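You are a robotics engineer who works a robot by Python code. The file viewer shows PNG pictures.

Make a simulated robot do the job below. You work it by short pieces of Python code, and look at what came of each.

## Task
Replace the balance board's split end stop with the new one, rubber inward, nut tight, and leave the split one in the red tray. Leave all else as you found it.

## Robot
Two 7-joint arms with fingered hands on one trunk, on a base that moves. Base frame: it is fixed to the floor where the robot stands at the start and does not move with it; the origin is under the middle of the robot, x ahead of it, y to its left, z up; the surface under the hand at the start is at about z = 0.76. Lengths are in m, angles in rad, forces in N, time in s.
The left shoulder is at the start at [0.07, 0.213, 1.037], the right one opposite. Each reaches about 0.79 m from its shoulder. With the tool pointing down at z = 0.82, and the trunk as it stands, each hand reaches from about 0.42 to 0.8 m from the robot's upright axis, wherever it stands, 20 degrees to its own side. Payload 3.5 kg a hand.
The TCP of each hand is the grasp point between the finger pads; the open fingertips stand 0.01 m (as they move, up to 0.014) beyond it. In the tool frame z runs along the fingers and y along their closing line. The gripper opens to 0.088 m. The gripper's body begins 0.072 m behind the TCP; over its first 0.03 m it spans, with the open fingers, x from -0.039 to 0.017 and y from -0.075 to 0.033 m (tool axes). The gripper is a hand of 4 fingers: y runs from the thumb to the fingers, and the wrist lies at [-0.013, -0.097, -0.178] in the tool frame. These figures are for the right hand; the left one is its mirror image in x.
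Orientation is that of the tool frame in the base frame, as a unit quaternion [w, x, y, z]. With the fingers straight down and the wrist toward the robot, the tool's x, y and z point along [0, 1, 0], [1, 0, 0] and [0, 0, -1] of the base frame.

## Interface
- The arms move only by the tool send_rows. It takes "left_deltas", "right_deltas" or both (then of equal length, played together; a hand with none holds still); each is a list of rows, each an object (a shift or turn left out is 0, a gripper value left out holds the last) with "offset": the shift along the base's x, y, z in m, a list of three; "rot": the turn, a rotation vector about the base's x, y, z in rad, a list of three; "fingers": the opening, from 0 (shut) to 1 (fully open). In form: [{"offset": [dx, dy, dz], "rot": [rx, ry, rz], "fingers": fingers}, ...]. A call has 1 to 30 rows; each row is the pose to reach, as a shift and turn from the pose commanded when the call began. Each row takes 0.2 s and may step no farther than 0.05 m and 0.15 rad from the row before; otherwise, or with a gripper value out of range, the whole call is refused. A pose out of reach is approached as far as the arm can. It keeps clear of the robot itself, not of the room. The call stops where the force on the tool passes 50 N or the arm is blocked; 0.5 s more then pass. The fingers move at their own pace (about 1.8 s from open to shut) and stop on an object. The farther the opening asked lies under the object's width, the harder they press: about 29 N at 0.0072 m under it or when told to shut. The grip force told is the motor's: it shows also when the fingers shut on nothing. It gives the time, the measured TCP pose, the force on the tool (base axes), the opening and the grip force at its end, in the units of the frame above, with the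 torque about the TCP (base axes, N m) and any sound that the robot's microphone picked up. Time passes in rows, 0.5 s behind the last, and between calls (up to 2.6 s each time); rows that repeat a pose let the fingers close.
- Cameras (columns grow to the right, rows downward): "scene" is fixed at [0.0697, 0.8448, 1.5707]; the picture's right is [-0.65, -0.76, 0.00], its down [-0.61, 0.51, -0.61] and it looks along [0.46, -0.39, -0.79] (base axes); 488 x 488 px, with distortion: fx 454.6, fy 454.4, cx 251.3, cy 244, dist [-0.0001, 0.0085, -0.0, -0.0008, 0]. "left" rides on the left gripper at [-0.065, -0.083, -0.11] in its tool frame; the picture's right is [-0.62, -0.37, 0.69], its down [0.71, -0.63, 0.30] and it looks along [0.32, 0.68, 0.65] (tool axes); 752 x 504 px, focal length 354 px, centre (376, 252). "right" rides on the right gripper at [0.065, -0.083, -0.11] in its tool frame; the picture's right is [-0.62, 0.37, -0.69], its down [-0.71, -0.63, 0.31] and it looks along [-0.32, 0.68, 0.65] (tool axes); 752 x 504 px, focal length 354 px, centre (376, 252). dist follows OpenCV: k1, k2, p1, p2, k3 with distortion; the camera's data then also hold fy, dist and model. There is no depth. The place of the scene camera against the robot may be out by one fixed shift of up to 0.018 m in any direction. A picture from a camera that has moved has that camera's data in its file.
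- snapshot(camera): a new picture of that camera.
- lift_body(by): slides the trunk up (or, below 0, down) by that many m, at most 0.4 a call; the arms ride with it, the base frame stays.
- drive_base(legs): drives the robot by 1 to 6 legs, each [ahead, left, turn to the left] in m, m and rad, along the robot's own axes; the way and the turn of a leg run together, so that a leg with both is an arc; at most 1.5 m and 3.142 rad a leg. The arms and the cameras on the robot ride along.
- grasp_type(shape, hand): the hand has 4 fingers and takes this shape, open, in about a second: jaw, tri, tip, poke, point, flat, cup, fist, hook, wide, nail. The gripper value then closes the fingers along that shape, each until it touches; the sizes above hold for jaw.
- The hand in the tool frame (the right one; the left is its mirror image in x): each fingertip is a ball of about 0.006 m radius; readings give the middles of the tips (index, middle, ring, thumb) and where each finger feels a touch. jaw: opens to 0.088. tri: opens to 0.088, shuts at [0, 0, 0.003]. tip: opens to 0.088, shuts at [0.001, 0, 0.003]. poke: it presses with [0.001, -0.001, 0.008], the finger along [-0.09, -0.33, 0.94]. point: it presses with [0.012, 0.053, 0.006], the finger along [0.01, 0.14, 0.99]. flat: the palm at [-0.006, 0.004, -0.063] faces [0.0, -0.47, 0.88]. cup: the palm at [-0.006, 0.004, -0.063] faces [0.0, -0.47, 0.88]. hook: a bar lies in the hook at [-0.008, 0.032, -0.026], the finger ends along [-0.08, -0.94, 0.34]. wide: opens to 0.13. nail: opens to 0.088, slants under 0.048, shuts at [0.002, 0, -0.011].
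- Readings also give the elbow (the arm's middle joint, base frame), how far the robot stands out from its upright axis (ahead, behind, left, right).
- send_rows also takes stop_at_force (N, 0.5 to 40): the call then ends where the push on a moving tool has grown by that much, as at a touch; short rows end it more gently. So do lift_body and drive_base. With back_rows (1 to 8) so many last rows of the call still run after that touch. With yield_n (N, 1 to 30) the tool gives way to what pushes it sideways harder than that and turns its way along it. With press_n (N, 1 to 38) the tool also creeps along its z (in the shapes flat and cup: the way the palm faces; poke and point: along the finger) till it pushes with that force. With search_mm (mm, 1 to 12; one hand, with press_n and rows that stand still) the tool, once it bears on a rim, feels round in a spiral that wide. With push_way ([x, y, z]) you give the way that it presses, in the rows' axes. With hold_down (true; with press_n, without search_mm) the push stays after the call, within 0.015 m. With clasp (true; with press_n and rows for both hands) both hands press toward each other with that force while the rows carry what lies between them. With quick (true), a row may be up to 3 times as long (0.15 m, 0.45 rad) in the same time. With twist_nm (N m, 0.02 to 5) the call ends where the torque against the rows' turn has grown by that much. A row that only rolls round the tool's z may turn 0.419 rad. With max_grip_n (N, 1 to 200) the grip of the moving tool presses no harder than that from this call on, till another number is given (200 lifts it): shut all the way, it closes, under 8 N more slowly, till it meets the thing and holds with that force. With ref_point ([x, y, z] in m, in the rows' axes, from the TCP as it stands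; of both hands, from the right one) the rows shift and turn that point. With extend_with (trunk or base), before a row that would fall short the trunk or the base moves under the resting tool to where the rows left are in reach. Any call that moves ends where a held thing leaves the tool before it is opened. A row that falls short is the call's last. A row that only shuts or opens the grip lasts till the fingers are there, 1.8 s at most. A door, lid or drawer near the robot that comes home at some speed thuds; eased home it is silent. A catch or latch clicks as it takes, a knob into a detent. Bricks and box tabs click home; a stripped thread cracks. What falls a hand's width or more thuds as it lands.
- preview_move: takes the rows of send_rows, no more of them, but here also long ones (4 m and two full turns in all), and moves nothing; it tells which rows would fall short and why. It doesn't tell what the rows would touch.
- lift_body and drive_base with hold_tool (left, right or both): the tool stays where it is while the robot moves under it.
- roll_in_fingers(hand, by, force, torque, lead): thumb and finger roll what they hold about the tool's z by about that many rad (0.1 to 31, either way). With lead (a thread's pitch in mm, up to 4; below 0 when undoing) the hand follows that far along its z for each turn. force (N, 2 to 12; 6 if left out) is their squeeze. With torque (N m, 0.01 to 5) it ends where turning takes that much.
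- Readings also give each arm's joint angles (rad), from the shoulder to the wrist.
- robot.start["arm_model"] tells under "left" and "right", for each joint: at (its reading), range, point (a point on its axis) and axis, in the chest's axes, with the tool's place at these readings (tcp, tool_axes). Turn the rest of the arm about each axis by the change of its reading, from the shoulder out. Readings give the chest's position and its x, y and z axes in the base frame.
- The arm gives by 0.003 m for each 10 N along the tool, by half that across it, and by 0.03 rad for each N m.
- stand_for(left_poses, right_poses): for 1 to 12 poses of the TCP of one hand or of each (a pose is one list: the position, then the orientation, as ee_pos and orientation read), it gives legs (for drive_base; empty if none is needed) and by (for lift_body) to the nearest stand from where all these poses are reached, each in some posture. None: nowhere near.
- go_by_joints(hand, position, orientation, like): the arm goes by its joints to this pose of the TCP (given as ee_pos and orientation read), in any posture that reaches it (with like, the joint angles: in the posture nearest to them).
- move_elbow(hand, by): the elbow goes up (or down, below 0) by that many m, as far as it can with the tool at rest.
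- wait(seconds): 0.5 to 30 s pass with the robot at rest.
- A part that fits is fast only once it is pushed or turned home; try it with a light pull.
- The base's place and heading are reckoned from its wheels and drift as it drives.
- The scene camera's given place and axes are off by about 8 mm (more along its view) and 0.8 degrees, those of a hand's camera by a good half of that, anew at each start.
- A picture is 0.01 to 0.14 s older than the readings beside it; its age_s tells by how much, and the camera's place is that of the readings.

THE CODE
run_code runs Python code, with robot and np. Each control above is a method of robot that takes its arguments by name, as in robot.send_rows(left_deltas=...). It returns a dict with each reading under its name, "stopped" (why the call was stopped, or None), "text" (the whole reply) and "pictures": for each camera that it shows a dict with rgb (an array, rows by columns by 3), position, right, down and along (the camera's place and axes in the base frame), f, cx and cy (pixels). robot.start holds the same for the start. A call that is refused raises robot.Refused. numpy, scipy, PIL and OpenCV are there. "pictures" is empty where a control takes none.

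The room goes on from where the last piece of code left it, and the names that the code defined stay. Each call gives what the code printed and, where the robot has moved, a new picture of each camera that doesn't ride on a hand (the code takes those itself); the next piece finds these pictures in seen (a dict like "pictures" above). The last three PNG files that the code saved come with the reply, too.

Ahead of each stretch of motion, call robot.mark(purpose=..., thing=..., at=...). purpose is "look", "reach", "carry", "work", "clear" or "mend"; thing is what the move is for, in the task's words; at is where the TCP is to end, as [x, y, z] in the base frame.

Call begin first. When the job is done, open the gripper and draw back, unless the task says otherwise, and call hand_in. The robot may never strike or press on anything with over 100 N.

Request:
begin()

```text
The code runs in /workdir/runs/start0.
time_s: 0.0
left_ee_pos: [0.3316, 0.4533, 0.9341]
left_orientation: [0.0, 0.707, 0.707, -0.001]
left_contact_force: [-0.2, 0.4, 0.6]
left_wrist_torque: [-0.03, -0.06, 0.03]
left_gripper_width: 0.0875
left_grip_force: 0.0
left_shape: jaw
left_fingertips: [[-0.0045, 0.0488, 0.0022], [0.0087, 0.0498, 0.0024], [0.0227, 0.0498, -0.0003], [0.0003, -0.0503, 0.0008]]
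left_joint angles: [2.88, 0.164, -1.234, 2.215, -0.833, -0.276, -0.798]
left_elbow: [0.1526, 0.2902, 1.3114]
right_ee_pos: [0.577, 0.0158, 0.9546]
right_orientation: [0.0, 0.707, 0.707, -0.001]
right_contact_force: [-0.9, -0.4, -0.4]
right_wrist_torque: [0.02, 0.0, -0.03]
right_gripper_width: 0.0872
right_grip_force: 0.0
right_shape: jaw
right_fingertips: [[0.0051, 0.0495, 0.0028], [-0.0089, 0.0497, 0.0024], [-0.0229, 0.0495, 0.0001], [0.0, -0.0505, 0.0013]]
right_joint angles: [2.412, -0.112, 0.808, 1.414, 0.815, -0.302, -0.002]
right_elbow: [0.2792, -0.1576, 1.239]
trunk travel left (down, up): [-0.6, 0.24]
robot x, y, heading: [0.0027, -0.0006, -0.0]
stands out: [0.642, 0.265, 0.517, 0.27]
chest position: [0.0031, 0.0012, 1.0374]
chest axes: [[1.0, 0.0, -0.0026], [0.0, 1.0, -0.0015], [0.0026, 0.0015, 1.0]]
at 0 s; pictures: scene
```

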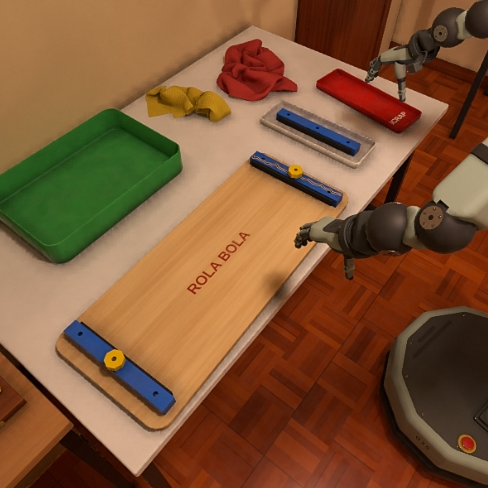

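```python
import cv2, json
from PIL import Image
print(robot.start.keys())
P={}
for c in ['scene','left','right']:
    r=robot.snapshot(camera=c)
    p=r['pictures'][c]; P[c]=p
    print(c,{k:v for k,v in p.items() if k!='rgb'})
im=Image.fromarray(P['scene']['rgb']).crop((220,50,440,240)).resize((1320,1140),Image.BICUBIC); im.save('s.png')
Image.fromarray(P['left']['rgb']).save('l.png');Image.fromarray(P['right']['rgb']).save('r.png')
print(robot.start['arm_model'])
```

```text
dict_keys(['stopped', 'text', 'time_s', 'left_ee_pos', 'left_orientation', 'left_contact_force', 'left_wrist_torque', 'left_gripper_width', 'left_grip_force', 'left_shape', 'left_fingertips', 'left_joint angles', 'left_elbow', 'right_ee_pos', 'right_orientation', 'right_contact_force', 'right_wrist_torque', 'right_gripper_width', 'right_grip_force', 'right_shape', 'right_fingertips', 'right_joint angles', 'right_elbow', 'trunk travel left (down, up)', 'robot x, y, heading', 'stands out', 'chest position', 'chest axes', 'pictures', 'arm_model'])
scene {'position': array([0.0697, 0.8448, 1.5707]), 'right': array([-0.6469, -0.7626,  0.    ]), 'down': array([-0.6059,  0.514 , -0.6072]), 'along': array([ 0.463 , -0.3928, -0.7945]), 'f': 454.6, 'cx': 251.3, 'cy': 244.0, 'fy': 454.4, 'dist': array([-0.0001,  0.0085, -0.    , -0.0008,  0.    ]), 'model': 'radial', 'age_s': 0.119}
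left {'position': array([0.251 , 0.3886, 1.0448]), 'right': array([-0.3696, -0.6207, -0.6914]), 'down': array([-0.6289,  0.7149, -0.3055]), 'along': array([ 0.684 ,  0.322 , -0.6547]), 'f': 354.3, 'cx': 376.0, 'cy': 252.0, 'age_s': 0.038}
right {'position': array([0.4955, 0.0811, 1.0644]), 'right': array([ 0.3691, -0.618 ,  0.6942]), 'down': array([-0.6293, -0.7157, -0.3027]), 'along': array([ 0.6839, -0.3251, -0.6531]), 'f': 354.3, 'cx': 376.0, 'cy': 252.0, 'age_s': 0.023}
{'left': {'at': [2.87979, 0.16336, -1.2343, 2.21412, -0.83235, -0.27559, -0.79814], 'range': [[-1.15192, 2.96706], [-0.40143, 2.56563], [-2.56563, 2.56563], [0.03491, 2.51327], [-1.46608, 1.46608], [-2.00713, 2.00713], [-3.00197, 3.00197]], 'point': [[0.0673, 0.1438, 0.0006], [0.0673, 0.2113, 0.0007], [0.0897, 0.2256, 0.0851], [0.1501, 0.2858, 0.2755], [0.1768, 0.4495, 0.1257], [0.2298, 0.4637, 0.0786], [0.2631, 0.4638, 0.0348]], 'axis': [[0.0, -1.0, -0.0015], [-0.9666, -0.0004, 0.2563], [-0.2529, -0.1611, -0.954], [-0.9262, 0.3255, 0.1905], [0.3702, 0.6878, 0.6244], [0.5701, -0.6989, 0.4319], [-0.6051, -0.0015, 0.7962]], 'slides': [False, False, False, False, False, False, False], 'tcp': [0.3274, 0.4514, -0.0988], 'tool_axes': [[0.0, 1.0, 0.0019], [1.0, 0.0, 0.0041], [0.0041, 0.0019, -1.0]]}, 'right': {'at': [2.41135, -0.1117, 0.80879, 1.41337, 0.81507, -0.30142, -0.00227], 'range': [[-1.15192, 2.96706], [-0.40143, 2.56563], [-2.56563, 2.56563], [0.03491, 2.51327], [-1.46608, 1.46608], [-2.00713, 2.00713], [-3.00197, 3.00197]], 'point': [[0.0673, -0.147, 0.0001], [0.0673, -0.2145, 0.0], [0.1259, -0.2047, 0.0657], [0.2758, -0.1611, 0.204], [0.4166, 0.0002, 0.1399], [0.4755, 0.0002, 0.0979], [0.5087, 0.0003, 0.0542]], 'axis': [[0.0, -1.0, -0.0015], [0.7467, 0.001, -0.6652], [0.661, 0.1104, 0.7422], [-0.5914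, 0.6854, 0.4248], [-0.5805, 0.0038, -0.8143], [-0.0017, -1.0, -0.0034], [0.6052, 0.0017, -0.7961]], 'slides': [False, False, False, False, False, False, False], 'tcp': [0.5731, 0.0132, -0.0794], 'tool_axes': [[-0.0002, 1.0, 0.002], [1.0, 0.0001, 0.0042], [0.0042, 0.002, -1.0]]}}
at 0 s; pictures: s.png, l.png, r.png
```

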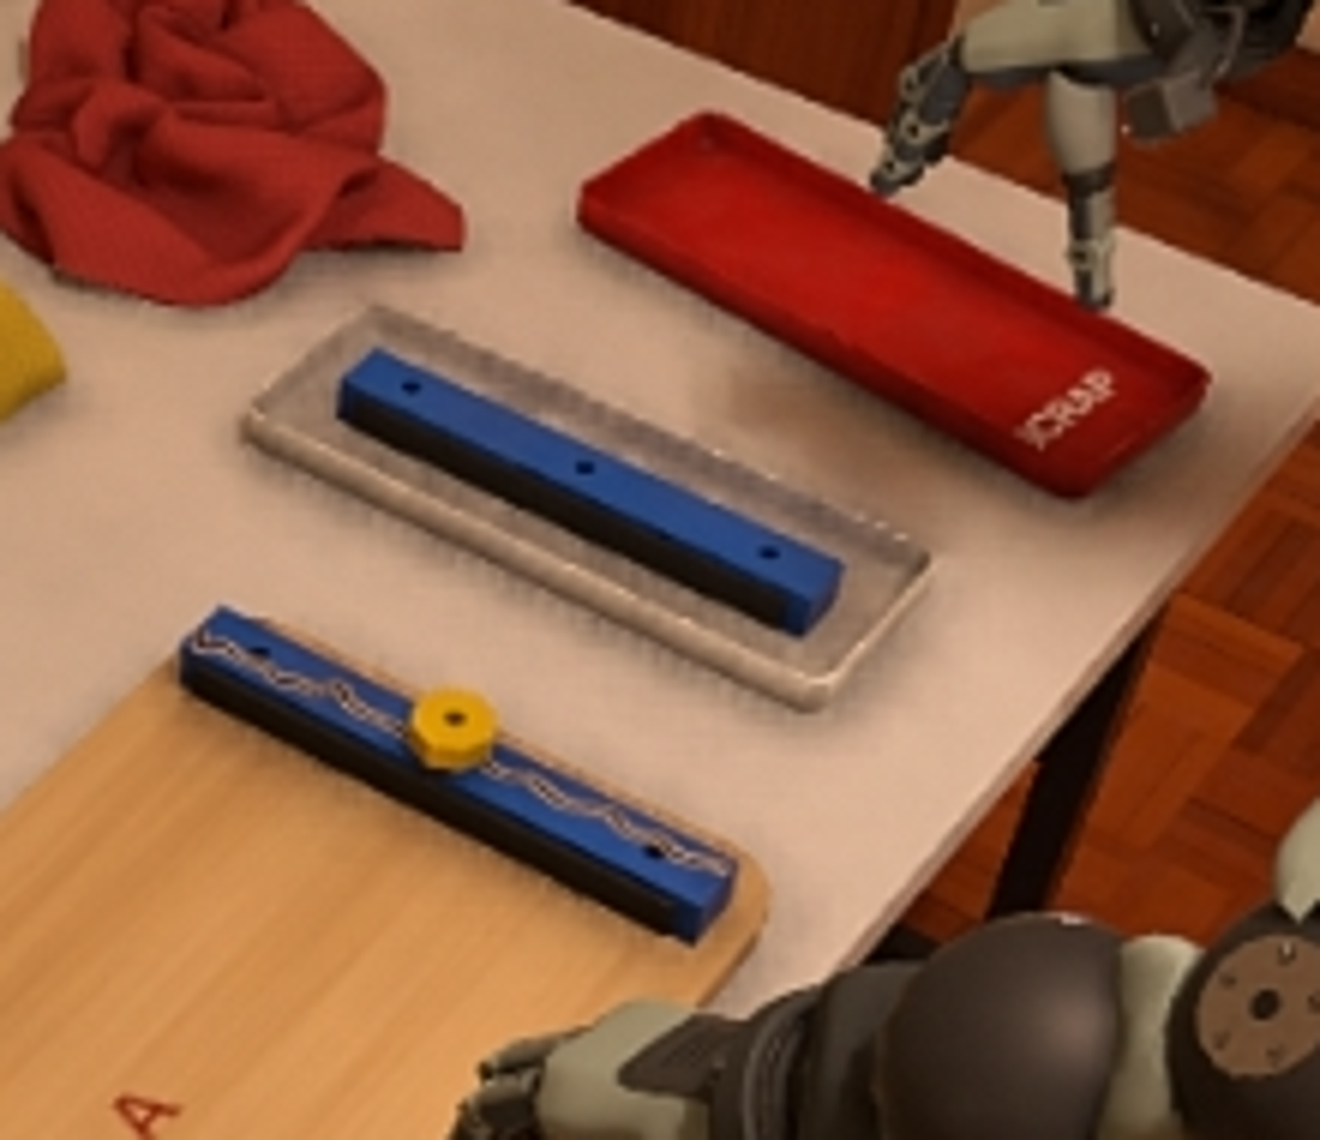

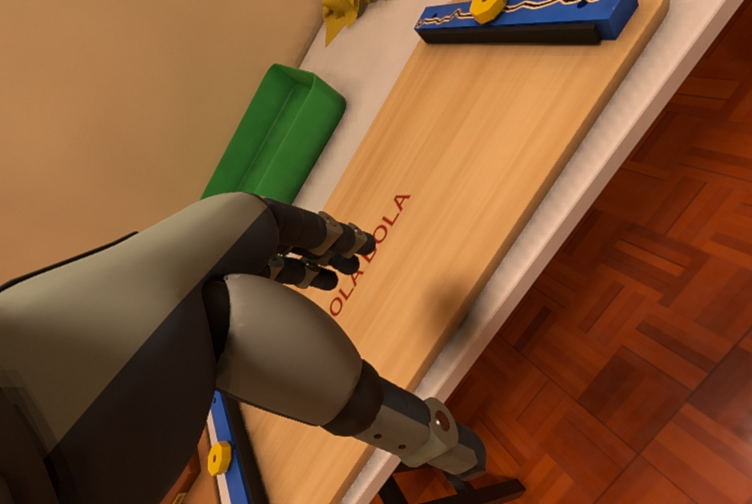

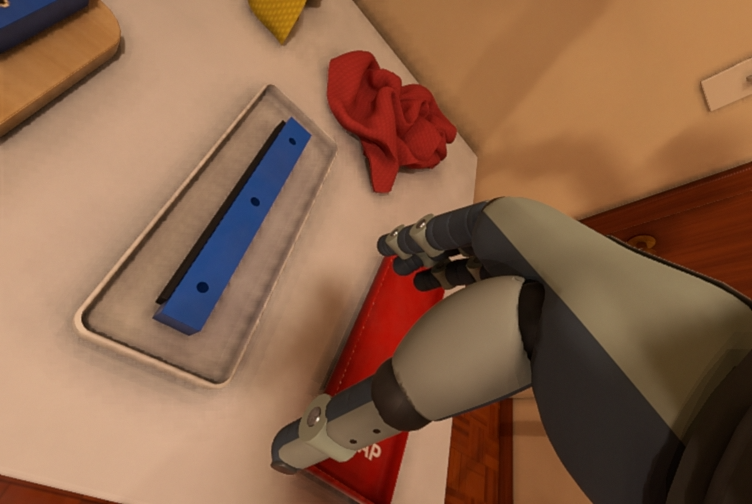

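```python
from scipy.spatial.transform import Rotation as Rot
def ray(p,u,v):
    x=(u-p['cx'])/p['f']; y=(v-p['cy'])/p.get('fy',p['f'])
    if 'dist' in p:
        K=np.array([[p['f'],0,p['cx']],[0,p['fy'],p['cy']],[0,0,1]])
        x,y=cv2.undistortPoints(np.array([[[u,v]]],float),K,np.array(p['dist'])).ravel()
    d=x*np.array(p['right'])+y*np.array(p['down'])+np.array(p['along'])
    return np.array(p['position']),d/np.linalg.norm(d)
def onz(p,u,v,z):
    o,d=ray(p,u,v); return o+d*(z-o[2])/d[2]
def proj(p,X):
    d=np.array(X)-p['position']; z=d@p['along']
    return np.array([p['cx']+p['f']*(d@p['right'])/z, p['cy']+p['f']*(d@p['down'])/z])
def tri(obs):
    A=np.zeros((3,3));b=np.zeros(3)
    for p,u,v in obs:
        o,d=ray(p,u,v);M=np.eye(3)-np.outer(d,d);A+=M;b+=M@o
    X=np.linalg.solve(A,b)
    return X,[np.round(proj(p,X)-[u,v],1) for p,u,v in obs]
def crop(p,box,s,name,grid=10):
    from PIL import ImageDraw
    im=Image.fromarray(p['rgb']).crop(box); im=im.resize((im.width*s,im.height*s),Image.BICUBIC)
    d=ImageDraw.Draw(im)
    if grid:
        for u in range((box[0]//grid+1)*grid,box[2],grid):
            x=(u-box[0]+.5)*s; d.line([x,0,x,8],fill='white'); d.text((x+2,8),str(u),fill='white')
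        for v in range((box[1]//grid+1)*grid,box[3],grid):
            y=(v-box[1]+.5)*s; d.line([0,y,8,y],fill='white'); d.text((10,y-4),str(v),fill='white')
    im.save(name)
np.set_printoptions(precision=4,suppress=True)
crop(P['scene'],(40,300,200,450),7,'s.png')
crop(P['left'],(400,0,680,80),5,'l.png',20)
crop(P['right'],(60,60,360,400),4,'r.png',20)
```

```text
at 0 s; pictures: s.png, l.png, r.png
```

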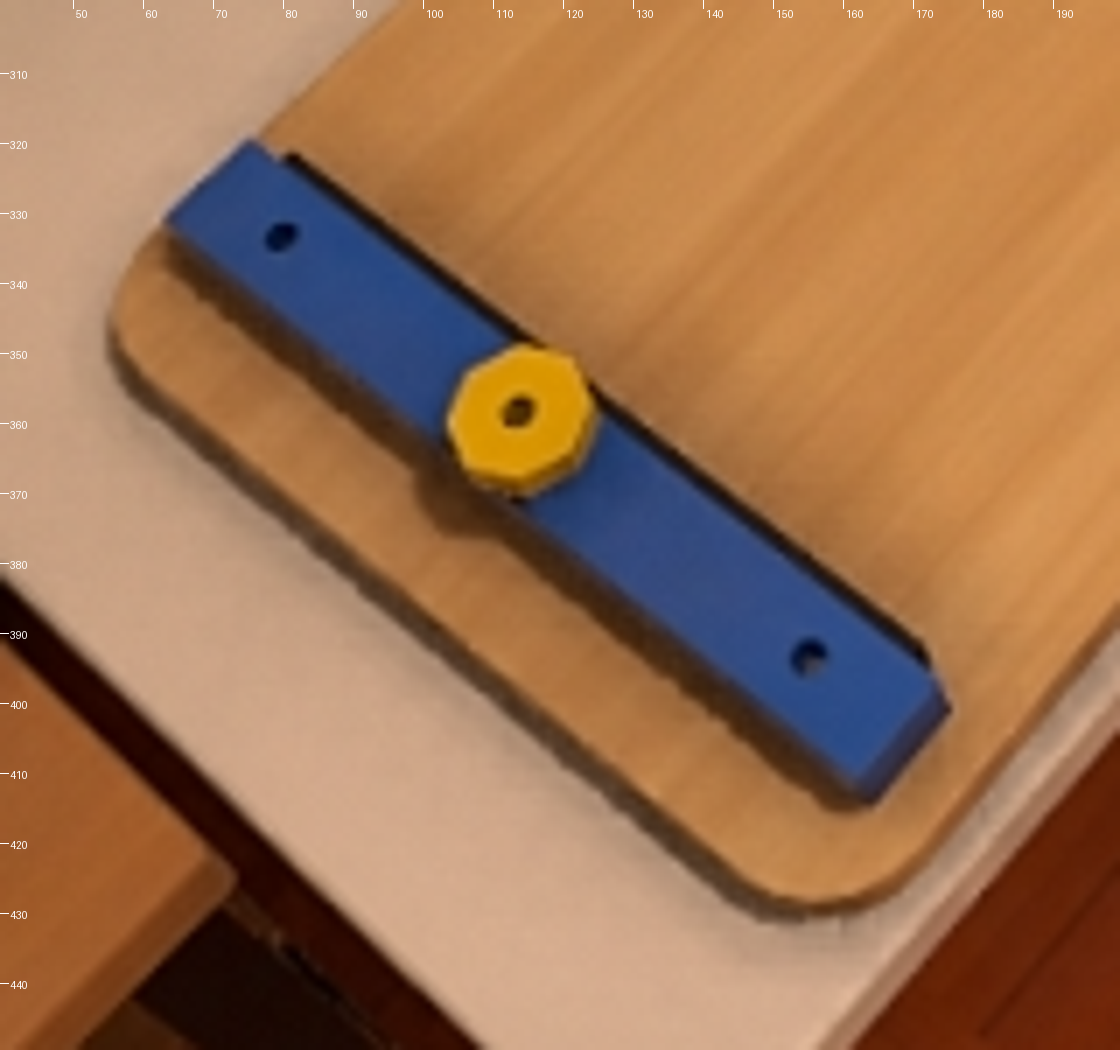

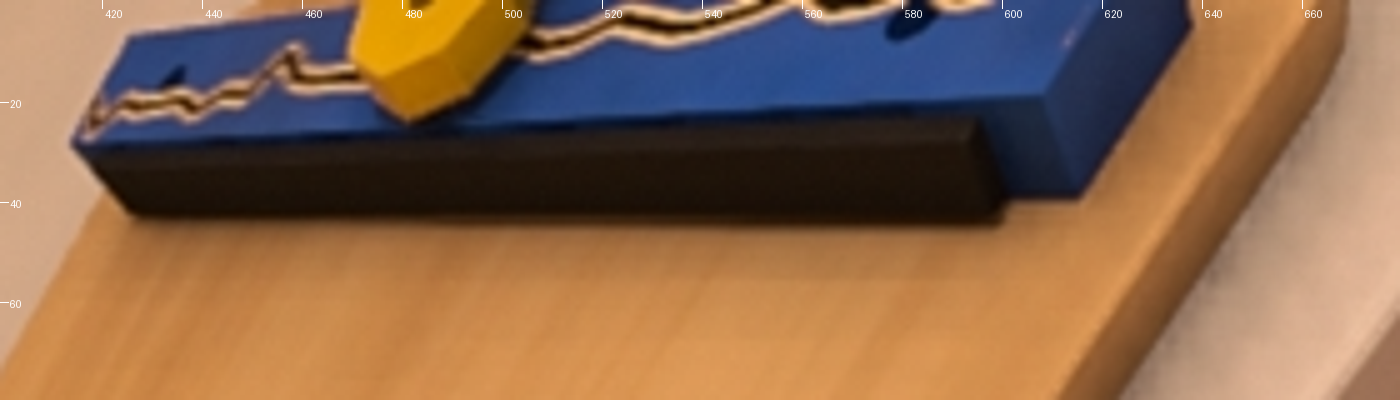

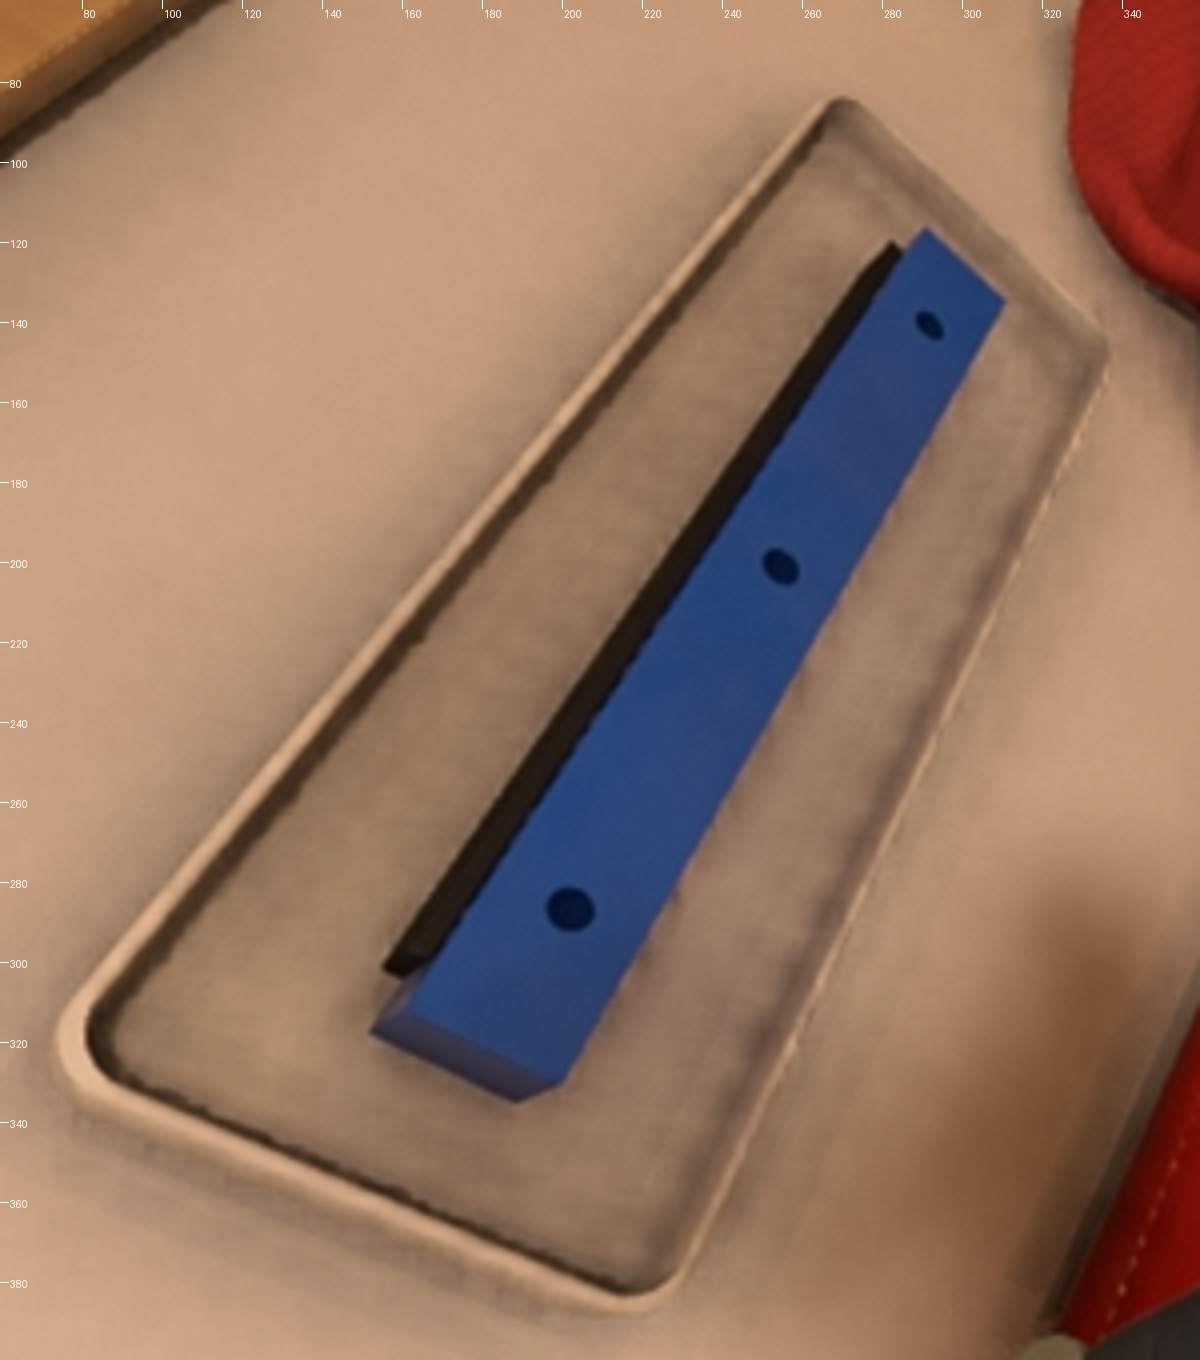

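```python
S,L,R=P['scene'],P['left'],P['right']
def sc(x,y): return (220+x/6-.5,50+y/6-.5)
def rc(x,y): return (60+x/4-.5,60+y/4-.5)
def lc(x,y): return (400+x/5-.5,0+y/5-.5)
for n,a,b in [('far',(411,386),(929,325)),('mid',(584,467),(781,567)),('near',(768,552),(570,909)),('c far L',(341,378),(926,228)),('c far R',(378,349),(1006,301)),('c near R',(843,566),(563,1083)),('c near L',(807,598),(408,1010)),('near L bot',(802,634),(369,1031))]:
    print(n,tri([(S,*sc(*a)),(R,*rc(*b))]))
print('old')
for n,a,b in [('far',(260,652),(176,78)),('near',(655,852),(908,22)),('c far L',(180,640),(72,143)),('c far R',(222,605),(130,35)),('c near L',(700,903),(1043,94)),('near L bot',(695,942),(1082,198)),('nut',(455,718),(420,-3))]:
    print(n,tri([(S,*sc(*a)),(L,*lc(*b))]))
for z in [.79,.80,.81]:
    print(z,'nut',onz(S,*sc(455,718),z+.015),'holes',onz(S,*sc(260,652),z),onz(S,*sc(655,852),z))
    print('good',onz(S,79.7,333.2,z),onz(S,155,393.3,z),onz(S,113.5,358.2,z+.015))
for a in [(580,195),(705,112),(1212,378),(1075,480)]:
    print('red',onz(S,*sc(*a),.775))
for a in [(245,415),(375,305),(932,560),(815,695)]:
    print('clear',onz(S,*sc(*a),.77))
for a in [(137,475),(448,105),(252,26),(0,345)]:
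    print('table',onz(S,*a,.76))
```

```text
far (array([0.793 , 0.0981, 0.7978]), [array([0.5, 1.1]), array([ 2.6, -1.8])])
mid (array([0.7024, 0.0777, 0.7977]), [array([0.6, 0.7]), array([ 2. , -1.9])])
near (array([0.6116, 0.0576, 0.7983]), [array([0.5, 0.3]), array([ 1.1, -1.7])])
c far L (array([0.8186, 0.1178, 0.7968]), [array([0.4, 1.2]), array([ 2.7, -1.7])])
c far R (array([0.8236, 0.0906, 0.7975]), [array([0.4, 1. ]), array([ 2.3, -1.4])])
c near R (array([0.5875, 0.0367, 0.7955]), [array([0.3, 0. ]), array([ 0.4, -0.8])])
c near L (array([0.5818, 0.0645, 0.796 ]), [array([0.7, 0.3]), array([ 1.4, -2.7])])
near L bot (array([0.5803, 0.0652, 0.7778]), [array([0.6, 0.2]), array([ 1. , -1.9])])
old
far (array([0.6991, 0.2752, 0.8048]), [array([-0.5,  1.2]), array([-0.1, -3.3])])
near (array([0.5173, 0.2298, 0.8012]), [array([-0.4,  1. ]), array([ 0.5, -3.9])])
c far L (array([0.7255, 0.2964, 0.8044]), [array([-0.6,  1.6]), array([-0.3, -4. ])])
c far R (array([0.7303, 0.2694, 0.8056]), [array([-0.6,  1.3]), array([-0.1, -3.6])])
c near L (array([0.4902, 0.2318, 0.795 ]), [array([-0.4,  1.3]), array([ 0.5, -4.7])])
near L bot (array([0.4869, 0.2338, 0.776 ]), [array([-0.3,  1.5]), array([ 0.1, -5.1])])
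nut (array([0.606 , 0.2554, 0.8229]), [array([-0.6,  1.3]), array([ 0.2, -4.2])])
0.79 nut [0.6211 0.2369 0.805 ] holes [0.714  0.2599 0.79  ] [0.5255 0.2175 0.79  ]
good [0.5722 0.841  0.79  ] [0.3846 0.7956 0.79  ] [0.4794 0.8183 0.805 ]
0.8 nut [0.6139 0.2448 0.815 ] holes [0.7057 0.2674 0.8   ] [0.5197 0.2255 0.8   ]
good [0.5658 0.841  0.8   ] [0.3806 0.7962 0.8   ] [0.474  0.8186 0.815 ]
0.81 nut [0.6067 0.2528 0.825 ] holes [0.6975 0.2749 0.81  ] [0.5138 0.2335 0.81  ]
good [0.5593 0.8411 0.81  ] [0.3765 0.7969 0.81  ] [0.4687 0.819  0.825 ]
red [ 0.8773 -0.0981  0.775 ]
red [ 0.888  -0.2013  0.775 ]
red [ 0.579  -0.2191  0.775 ]
red [ 0.5732 -0.11    0.775 ]
clear [0.8579 0.1427 0.77  ]
clear [0.8814 0.0383 0.77  ]
clear [ 0.5823 -0.0232  0.77  ]
clear [0.5573 0.0823 0.77  ]
table [0.3032 0.8885 0.76  ]
table [ 0.5602 -0.3274  0.76  ]
table [ 1.2817 -0.187   0.76  ]
table [0.6676 0.9685 0.76  ]
at 0 s; pictures: none, as the robot has not moved
```

```python
R0=Rot.from_matrix(np.array([[0,1,0],[1,0,0],[0,0,-1.]]).T)
def RY(deg): return Rot.from_euler('z',deg,degrees=True)*R0
def q2R(q): return Rot.from_quat([q[1],q[2],q[3],q[0]])
def R2q(R):
    q=R.as_quat(); return [q[3],q[0],q[1],q[2]]
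ST=dict(robot.start)
def pose(h): return np.array(ST[h+'_ee_pos']),q2R(ST[h+'_orientation'])
def upd(r,show=('left','right')):
    for k,v in r.items():
        if k not in('pictures',): ST[k]=v
    if show:
        print('t',r.get('time_s'),'stopped:',r.get('stopped'))
        for h in show:
            p,Q=pose(h); e=(Q*R0.inv()).as_euler('xyz',degrees=True)
            print(h,p,'rpy',e.round(2),'F',ST[h+'_contact_force'],'T',ST[h+'_wrist_torque'],'w',ST[h+'_gripper_width'],'g',ST[h+'_grip_force'])
    return r
def prev(h,poses):
    p,Q=pose(h)
    rows=[dict(offset=list(map(float,np.array(a)-p)),rot=list(map(float,(b*Q.inv()).as_rotvec()))) for a,b in poses]
    r=robot.preview_move(**{h+'_deltas':rows}); print(r['text']); return r
prev('left',[([.61,.25,.92],RY(-20)),([.61,.25,.812],RY(-20))])
prev('left',[([.61,.25,.92],RY(-76)),([.61,.25,.812],RY(-76))])
prev('right',[([.61,.25,.9],RY(103.7)),([.61,.25,.79],RY(103.7)),([.61,.25,.88],RY(103.7)),([.73,-.155,.88],RY(93)),([.73,-.155,.78],RY(93)),([.73,-.155,.86],RY(93)),([.70,.078,.86],RY(102.5)),([.70,.078,.78],RY(102.5)),([.70,.078,.88],RY(102.5)),([.61,.25,.88],RY(103.7)),([.61,.25,.79],RY(103.7))])
```

```text
every row is in reach
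left fingertips at the last pose, as now bent (base frame): [[0.654, 0.228, 0.812], [0.66, 0.241, 0.811], [0.664, 0.254, 0.814], [0.563, 0.267, 0.812]]
every row is in reach
left fingertips at the last pose, as now bent (base frame): [[0.617, 0.201, 0.812], [0.63, 0.204, 0.811], [0.644, 0.207, 0.814], [0.597, 0.298, 0.812]]
right hand would fall short: row 1, 2, 3, 4, 5, 6, 7, 8, 9, 10, 11 (row 1: joint 2 at its end (1 is at the shoulder); short by 0.081 m and 0.593 rad; no clear posture reaches the last pose from here; it does with the base 0.2 m ahead and 0.0 to the left; with extend_with the robot looks for a place from which the rows are in reach)
right fingertips at the last pose, as now bent (base frame): [[0.593, 0.296, 0.788], [0.607, 0.3, 0.787], [0.62, 0.303, 0.79], [0.622, 0.201, 0.789]]
at 0 s; pictures: scene
```

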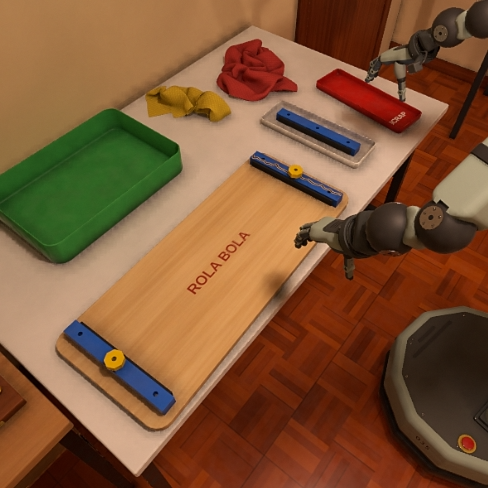

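```python
from scipy.optimize import least_squares
AM=robot.start['arm_model']
def fk(h,q):
    m=AM[h]; Rm=np.eye(3); t=np.zeros(3); pts=[]
    for i in range(7):
        a=np.array(m['axis'][i]); a/=np.linalg.norm(a); p=np.array(m['point'][i])
        pts.append(Rm@p+t)
        Ri=Rot.from_rotvec(a*(q[i]-m['at'][i])).as_matrix()
        t=t+Rm@(p-Ri@p); Rm=Rm@Ri
    return Rm@np.array(m['tcp'])+t, Rm@np.array(m['tool_axes']).T, pts
def ik(h,pos,Q,base,q0,cz=1.037):
    Rb=Rot.from_euler('z',base[2]); pc=Rb.inv().apply(np.array(pos)-[base[0],base[1],cz]); Qc=(Rb.inv()*Q)
    rg=np.array(AM[h]['range']); mid=rg.mean(1); hw=(rg[:,1]-rg[:,0])/2
    def f(q):
        p,M,_=fk(h,q)
        return np.r_[(p-pc)*100,(Rot.from_matrix(M)*Qc.inv()).as_rotvec()*30,0.3*((q-mid)/hw)**3]
    s=least_squares(f,np.clip(q0,rg[:,0]+1e-3,rg[:,1]-1e-3),bounds=(rg[:,0],rg[:,1]),max_nfev=60)
    return s.x,np.linalg.norm(s.fun[:6]),np.minimum(s.x-rg[:,0],rg[:,1]-s.x)
RP=[([.61,.25,.79],RY(103.7)),([.61,.25,.87],RY(103.7)),([.70,.078,.775],RY(102.5)),([.73,-.155,.775],RY(93))]
LP=[([.61,.25,.812],RY(-30)),([.58,.45,.90],RY(-30))]
r=robot.stand_for(left_poses=[list(a)+R2q(b) for a,b in LP],right_poses=[list(a)+R2q(b) for a,b in RP]); print(r['text'])
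for base in [(.17,.04,0),(.17,.04,.21),(.16,.08,.21),(.15,.10,.1),(.18,.08,.1),(.14,.05,.3)]:
    print(base)
    for h,PP in (('right',RP),('left',LP)):
        for a,b in PP:
            q,e,m=ik(h,a,b,base,np.array(AM[h]['at']))
            print('  ',h,a,q.round(2),round(e,3),m.min().round(2),m.argmin()+1)
```

```text
legs: [[0.225, 0.075, 0.0]]
by: 0.0
(0.17, 0.04, 0)
   right [0.61, 0.25, 0.79] [ 1.75 -0.26  1.15  1.05  0.54 -0.59 -1.71] 0.006 0.14 2
   right [0.61, 0.25, 0.87] [ 1.94 -0.24  1.17  1.09  0.52 -0.71 -1.57] 0.006 0.16 2
   right [0.7, 0.078, 0.775] [ 1.82  0.07  0.8   1.12  0.21 -0.81 -1.74] 0.001 0.47 2
   right [0.73, -0.155, 0.775] [ 1.93  0.36  0.19  1.12 -0.54 -0.94 -1.45] 0.0 0.77 2
   left [0.61, 0.25, 0.812] [ 2.55  0.26 -0.18  2.25 -0.36  0.18 -0.83] 0.004 0.26 4
   left [0.58, 0.45, 0.9] [ 2.62  0.29 -0.97  1.92 -1.02 -0.36 -0.94] 0.002 0.35 1
(0.17, 0.04, 0.21)
   right [0.61, 0.25, 0.79] [ 1.79  0.07  1.14  1.37  0.53 -0.41 -1.62] 0.001 0.47 2
   right [0.61, 0.25, 0.87] [ 1.96  0.09  1.18  1.39  0.56 -0.53 -1.52] 0.001 0.49 2
   right [0.7, 0.078, 0.775] [ 1.96  0.35  0.62  1.43  0.07 -0.66 -1.65] 0.0 0.75 2
   right [0.73, -0.155, 0.775] [ 2.12  0.55 -0.11  1.37 -0.64 -0.81 -1.49] 0.0 0.83 5
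   left [0.61, 0.25, 0.812] [ 2.26  0.6   0.62  2.08  0.33  0.11 -0.97] 0.007 0.44 4
   left [0.58, 0.45, 0.9] [ 2.56  0.23 -0.59  1.8  -0.85 -0.39 -0.86] 0.002 0.4 1
(0.16, 0.08, 0.21)
   right [0.61, 0.25, 0.79] [ 1.83  0.18  1.07  1.48  0.47 -0.42 -1.63] 0.001 0.58 2
   right [0.61, 0.25, 0.87] [ 1.99  0.2   1.14  1.5   0.54 -0.54 -1.55] 0.001 0.61 2
   right [0.7, 0.078, 0.775] [ 2.02  0.37  0.46  1.44 -0.09 -0.71 -1.62] 0.0 0.77 2
   right [0.73, -0.155, 0.775] [ 2.07  0.63 -0.1   1.24 -0.66 -0.92 -1.5 ] 0.0 0.8 5
   left [0.61, 0.25, 0.812] [ 2.03  0.63  0.99  2.04  0.62  0.18 -0.96] 0.003 0.48 4
   left [0.58, 0.45, 0.9] [ 2.59  0.16 -0.51  1.88 -0.79 -0.33 -0.82] 0.002 0.37 1
(0.15, 0.1, 0.1)
   right [0.61, 0.25, 0.79] [ 1.81  0.07  1.09  1.35  0.48 -0.51 -1.7 ] 0.001 0.47 2
   right [0.61, 0.25, 0.87] [ 1.97  0.09  1.14  1.37  0.52 -0.63 -1.61] 0.001 0.49 2
   right [0.7, 0.078, 0.775] [ 1.93  0.26  0.51  1.26 -0.1  -0.83 -1.63] 0.0 0.66 2
   right [0.73, -0.155, 0.775] [ 1.9   0.57  0.12  0.98 -0.63 -1.07 -1.46] 0.0 0.83 5
   left [0.61, 0.25, 0.812] [ 2.2   0.6   0.74  2.1   0.47  0.21 -0.83] 0.007 0.41 4
   left [0.58, 0.45, 0.9] [ 2.61  0.13 -0.67  1.97 -0.87 -0.27 -0.82] 0.003 0.36 1
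(0.18, 0.08, 0.1)
   right [0.61, 0.25, 0.79] [ 1.79  0.05  1.16  1.42  0.53 -0.42 -1.67] 0.001 0.45 2
   right [0.61, 0.25, 0.87] [ 1.96  0.07  1.2   1.45  0.56 -0.54 -1.56] 0.001 0.47 2
   right [0.7, 0.078, 0.775] [ 1.95  0.3   0.63  1.41  0.06 -0.71 -1.7 ] 0.0 0.7 2
   right [0.73, -0.155, 0.775] [ 2.04  0.52 -0.02  1.25 -0.63 -0.91 -1.5 ] 0.0 0.84 5
   left [0.61, 0.25, 0.812] [ 2.3   0.67  0.62  2.23  0.42  0.24 -0.85] 0.004 0.29 4
   left [0.58, 0.45, 0.9] [ 2.63  0.15 -0.78  2.03 -0.95 -0.29 -0.91] 0.003 0.34 1
(0.14, 0.05, 0.3)
   right [0.61, 0.25, 0.79] [ 1.83  0.2   1.03  1.4   0.44 -0.45 -1.6 ] 0.001 0.6 2
   right [0.61, 0.25, 0.87] [ 1.99  0.22  1.09  1.42  0.52 -0.56 -1.53] 0.001 0.62 2
   right [0.7, 0.078, 0.775] [ 2.01  0.39  0.4   1.39 -0.15 -0.71 -1.56] 0.0 0.8 2
   right [0.73, -0.155, 0.775] [ 2.1   0.67 -0.14  1.25 -0.66 -0.89 -1.47] 0.0 0.8 5
   left [0.61, 0.25, 0.812] [ 1.98  0.54  1.    1.85  0.57  0.05 -1.07] 0.007 0.66 4
   left [0.58, 0.45, 0.9] [ 2.51  0.27 -0.27  1.66 -0.62 -0.46 -0.82] 0.002 0.46 1
at 0 s; pictures: scene
```

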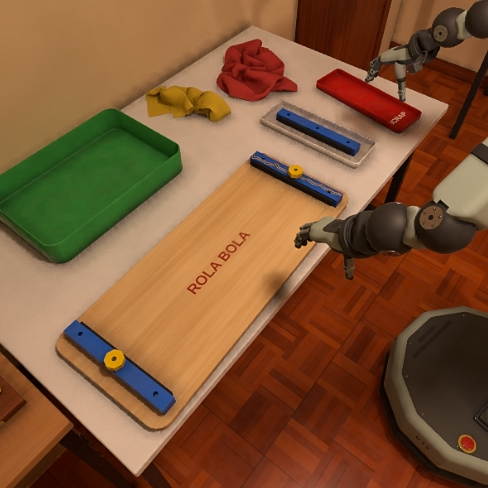

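```python
robot.mark(purpose='reach',thing='nut of the split end stop',at=[0.61,0.25,0.815])
r=upd(robot.drive_base(legs=[[0.156,0.043,0.22]])); print(r['text'])
def snap(c):
    r=robot.snapshot(camera=c); return r['pictures'][c]
L1=snap('left');R1=snap('right')
Image.fromarray(L1['rgb']).save('l.png');Image.fromarray(R1['rgb']).save('r.png')
```

```text
t 2.1 stopped: None
left [0.3757 0.5744 0.934 ] rpy [-0.07  0.09 12.82] F [0.8, 0.0, 0.2] T [-0.02, 0.02, 0.0] w 0.0875 g 0.0
right [0.712  0.2018 0.9548] rpy [-0.07  0.09 12.75] F [-0.4, -0.3, 0.5] T [0.01, 0.01, -0.02] w 0.0872 g 0.0
time_s: 2.1
left_ee_pos: [0.3757, 0.5744, 0.934]
left_orientation: [0.0, 0.624, 0.782, -0.001]
left_contact_force: [0.8, 0.0, 0.2]
left_wrist_torque: [-0.02, 0.02, 0.0]
left_gripper_width: 0.0875
left_grip_force: 0.0
left_shape: jaw
left_fingertips: [[-0.0045, 0.0488, 0.0022], [0.0087, 0.0498, 0.0024], [0.0227, 0.0498, -0.0003], [0.0003, -0.0503, 0.0008]]
left_joint angles: [2.88, 0.162, -1.234, 2.213, -0.833, -0.278, -0.796]
left_elbow: [0.237, 0.3717, 1.31]
right_ee_pos: [0.712, 0.2018, 0.9548]
right_orientation: [0.0, 0.624, 0.781, -0.001]
right_contact_force: [-0.4, -0.3, 0.5]
right_wrist_torque: [0.01, 0.01, -0.02]
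right_gripper_width: 0.0872
right_grip_force: 0.0
right_shape: jaw
right_fingertips: [[0.0051, 0.0495, 0.0028], [-0.0089, 0.0497, 0.0024], [-0.0229, 0.0495, 0.0001], [0.0, -0.0505, 0.0013]]
right_joint angles: [2.412, -0.112, 0.808, 1.415, 0.815, -0.302, -0.002]
right_elbow: [0.4585, -0.0362, 1.2414]
trunk travel left (down, up): [-0.6, 0.24]
robot x, y, heading: [0.1488, 0.0569, 0.22]
stands out: [0.641, 0.265, 0.518, 0.271]
chest position: [0.1524, 0.0607, 1.0372]
chest axes: [[0.9757, 0.2191, -0.0023], [-0.2191, 0.9757, -0.0014], [0.0019, 0.0019, 1.0]]
at 2 s; pictures: scene, l.png, r.png
```

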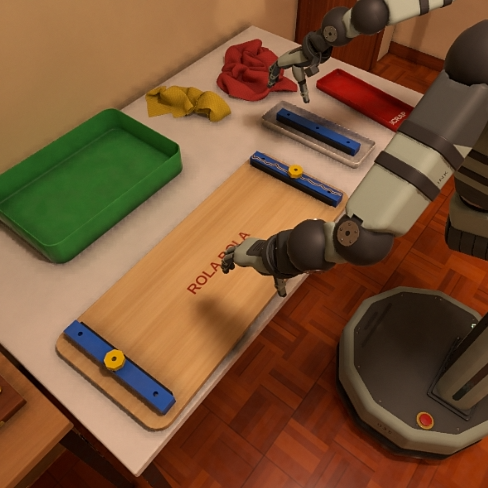

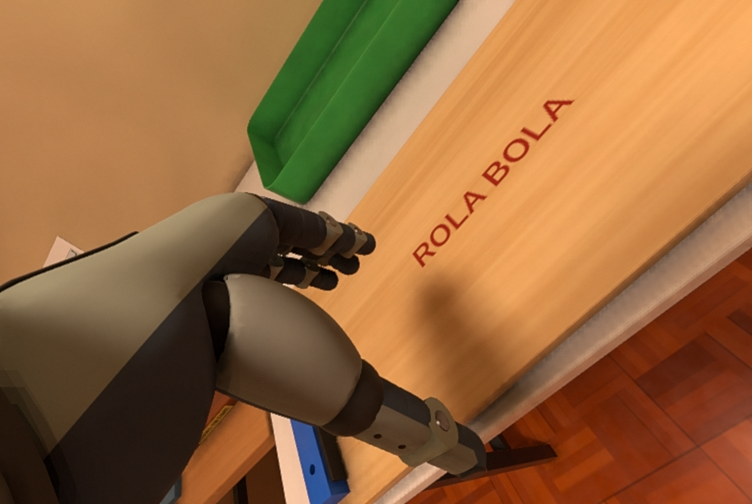

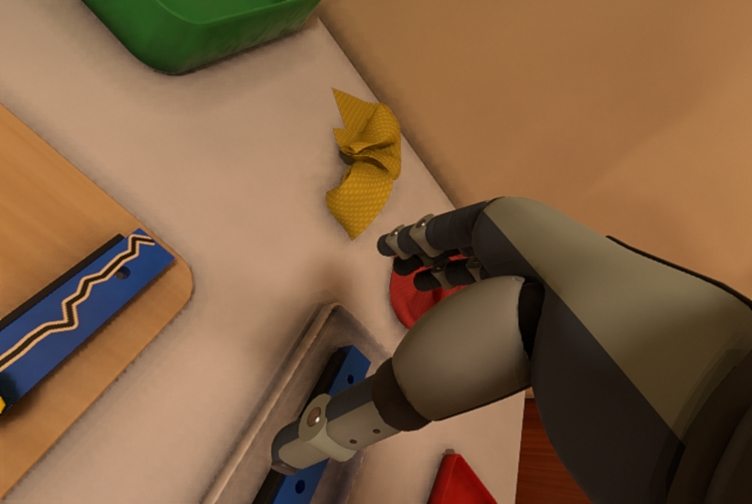

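```python
from scipy.interpolate import CubicSpline, PchipInterpolator
def rows_to(h,way,n=None,fingers=None,vmax=0.04,wmax=0.13,start=None):
    """smooth rows through way=[(pos,Rot or None),...]"""
    p0,Q0=start if start else pose(h)
    Ps=[np.zeros(3)];Rs=[np.zeros(3)]
    for a,b in way:
        Ps.append(np.array(a,float)-p0); Rs.append(Rs[-1] if b is None else (b*Q0.inv()).as_rotvec())
    Ps=np.array(Ps);Rs=np.array(Rs)
    d=np.maximum(np.linalg.norm(np.diff(Ps,axis=0),axis=1)/vmax,np.linalg.norm(np.diff(Rs,axis=0),axis=1)/wmax)+1e-6
    s=np.r_[0,np.cumsum(d)]
    f=PchipInterpolator(s,np.c_[Ps,Rs],axis=0)
    N=n or max(2,int(np.ceil(s[-1]))+1)
    while True:
        w=np.ones(N)
        if N>=4: w[0]=w[-1]=0.5
        t=np.cumsum(w)/w.sum()*s[-1]
        X=f(t); D=np.diff(np.vstack([np.zeros(6),X]),axis=0)
        if n or (np.linalg.norm(D[:,:3],axis=1).max()<0.049 and np.linalg.norm(D[:,3:],axis=1).max()<0.147): break
        N+=1
    rows=[dict(offset=x[:3].tolist(),rot=x[3:].tolist()) for x in X]
    if fingers is not None:
        for r_ in rows: r_['fingers']=float(fingers)
    return rows
lw=[([0.605,0.255,0.895],RY(-30))]
rw=[([0.655,0.05,0.92],RY(103.7))]
n=max(len(rows_to('left',lw)),len(rows_to('right',rw)))
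print(n,robot.preview_move(left_deltas=rows_to('left',lw,n),right_deltas=rows_to('right',rw,n))['text'])
```

```text
14 every row is in reach
left fingertips at the last pose, as now bent (base frame): [[0.644, 0.226, 0.895], [0.652, 0.238, 0.894], [0.659, 0.25, 0.897], [0.561, 0.28, 0.896]]
right fingertips at the last pose, as now bent (base frame): [[0.637, 0.095, 0.918], [0.65, 0.099, 0.917], [0.664, 0.103, 0.92], [0.665, 0.0, 0.919]]
at 2 s; pictures: scene
```

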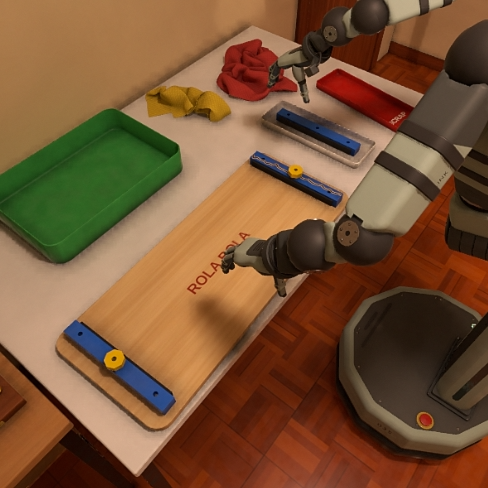

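```python
robot.mark(purpose='reach',thing='nut of the split end stop',at=[0.605,0.255,0.895])
upd(robot.grasp_type(shape='tip',hand='left'),show=None)
r=upd(robot.send_rows(left_deltas=rows_to('left',lw,n,fingers=0.62),right_deltas=rows_to('right',rw,n,fingers=0.66)))
print(ST['left_fingertips'],ST['right_fingertips'],ST['left_joint angles'],ST['right_joint angles'])
L2=snap('left');R2=snap('right')
L2['pose']=pose('left');R2['pose']=pose('right')
Image.fromarray(L2['rgb']).save('l.png');Image.fromarray(R2['rgb']).save('r.png')
```

```text
t 7.1 stopped: None
left [0.603  0.2547 0.8964] rpy [ -0.18   0.37 -30.25] F [-0.6, 0.0, 0.2] T [0.0, -0.02, -0.01] w 0.0542 g 0.1
right [0.6532 0.0485 0.9199] rpy [  0.07  -0.35 103.33] F [-0.6, -0.3, 0.4] T [0.0, -0.03, 0.01] w 0.0585 g 0.1
[[-0.0002, 0.0321, 0.0043], [0.0067, -0.0038, -0.0387], [0.0209, -0.0061, -0.0463], [0.0004, -0.0338, 0.0014]] [[0.0051, 0.0347, 0.0044], [-0.0091, 0.0347, 0.0034], [-0.0228, 0.0365, 0.0], [0.0001, -0.0365, 0.0026]] [2.686, -0.182, -0.101, 2.039, -0.609, -0.082, -0.473] [2.438, 0.503, 0.501, 1.696, 0.058, -0.848, -1.529]
at 7 s; pictures: scene, l.png, r.png
```

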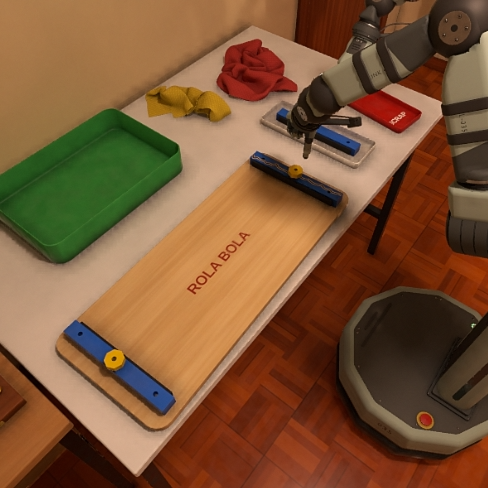

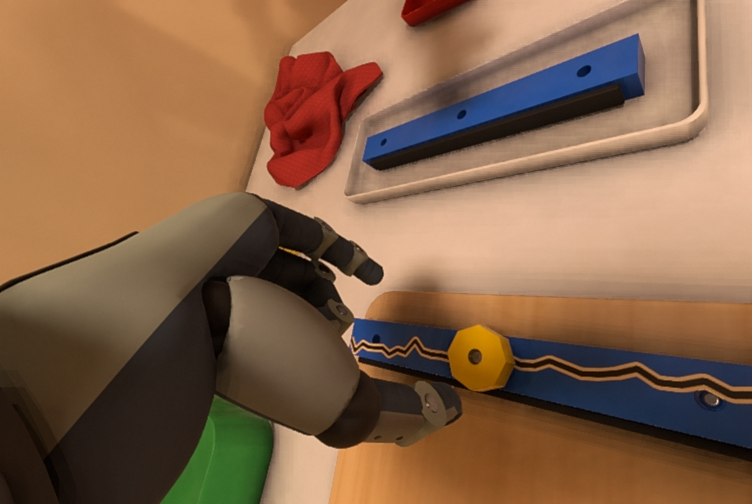

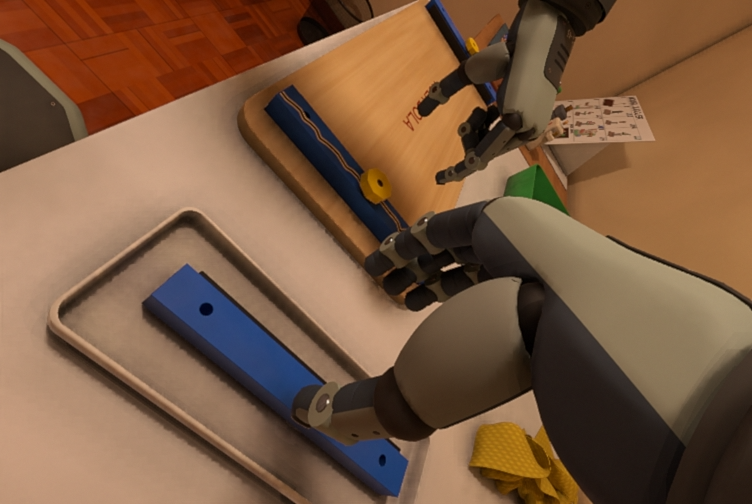

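```python
crop(L2,(340,280,752,470),4,'l.png',20)
crop(R2,(230,60,480,270),5,'r.png',20)
crop(L2,(340,10,700,210),4,'s.png',20)
```

```text
at 7 s; pictures: l.png, r.png, s.png
```

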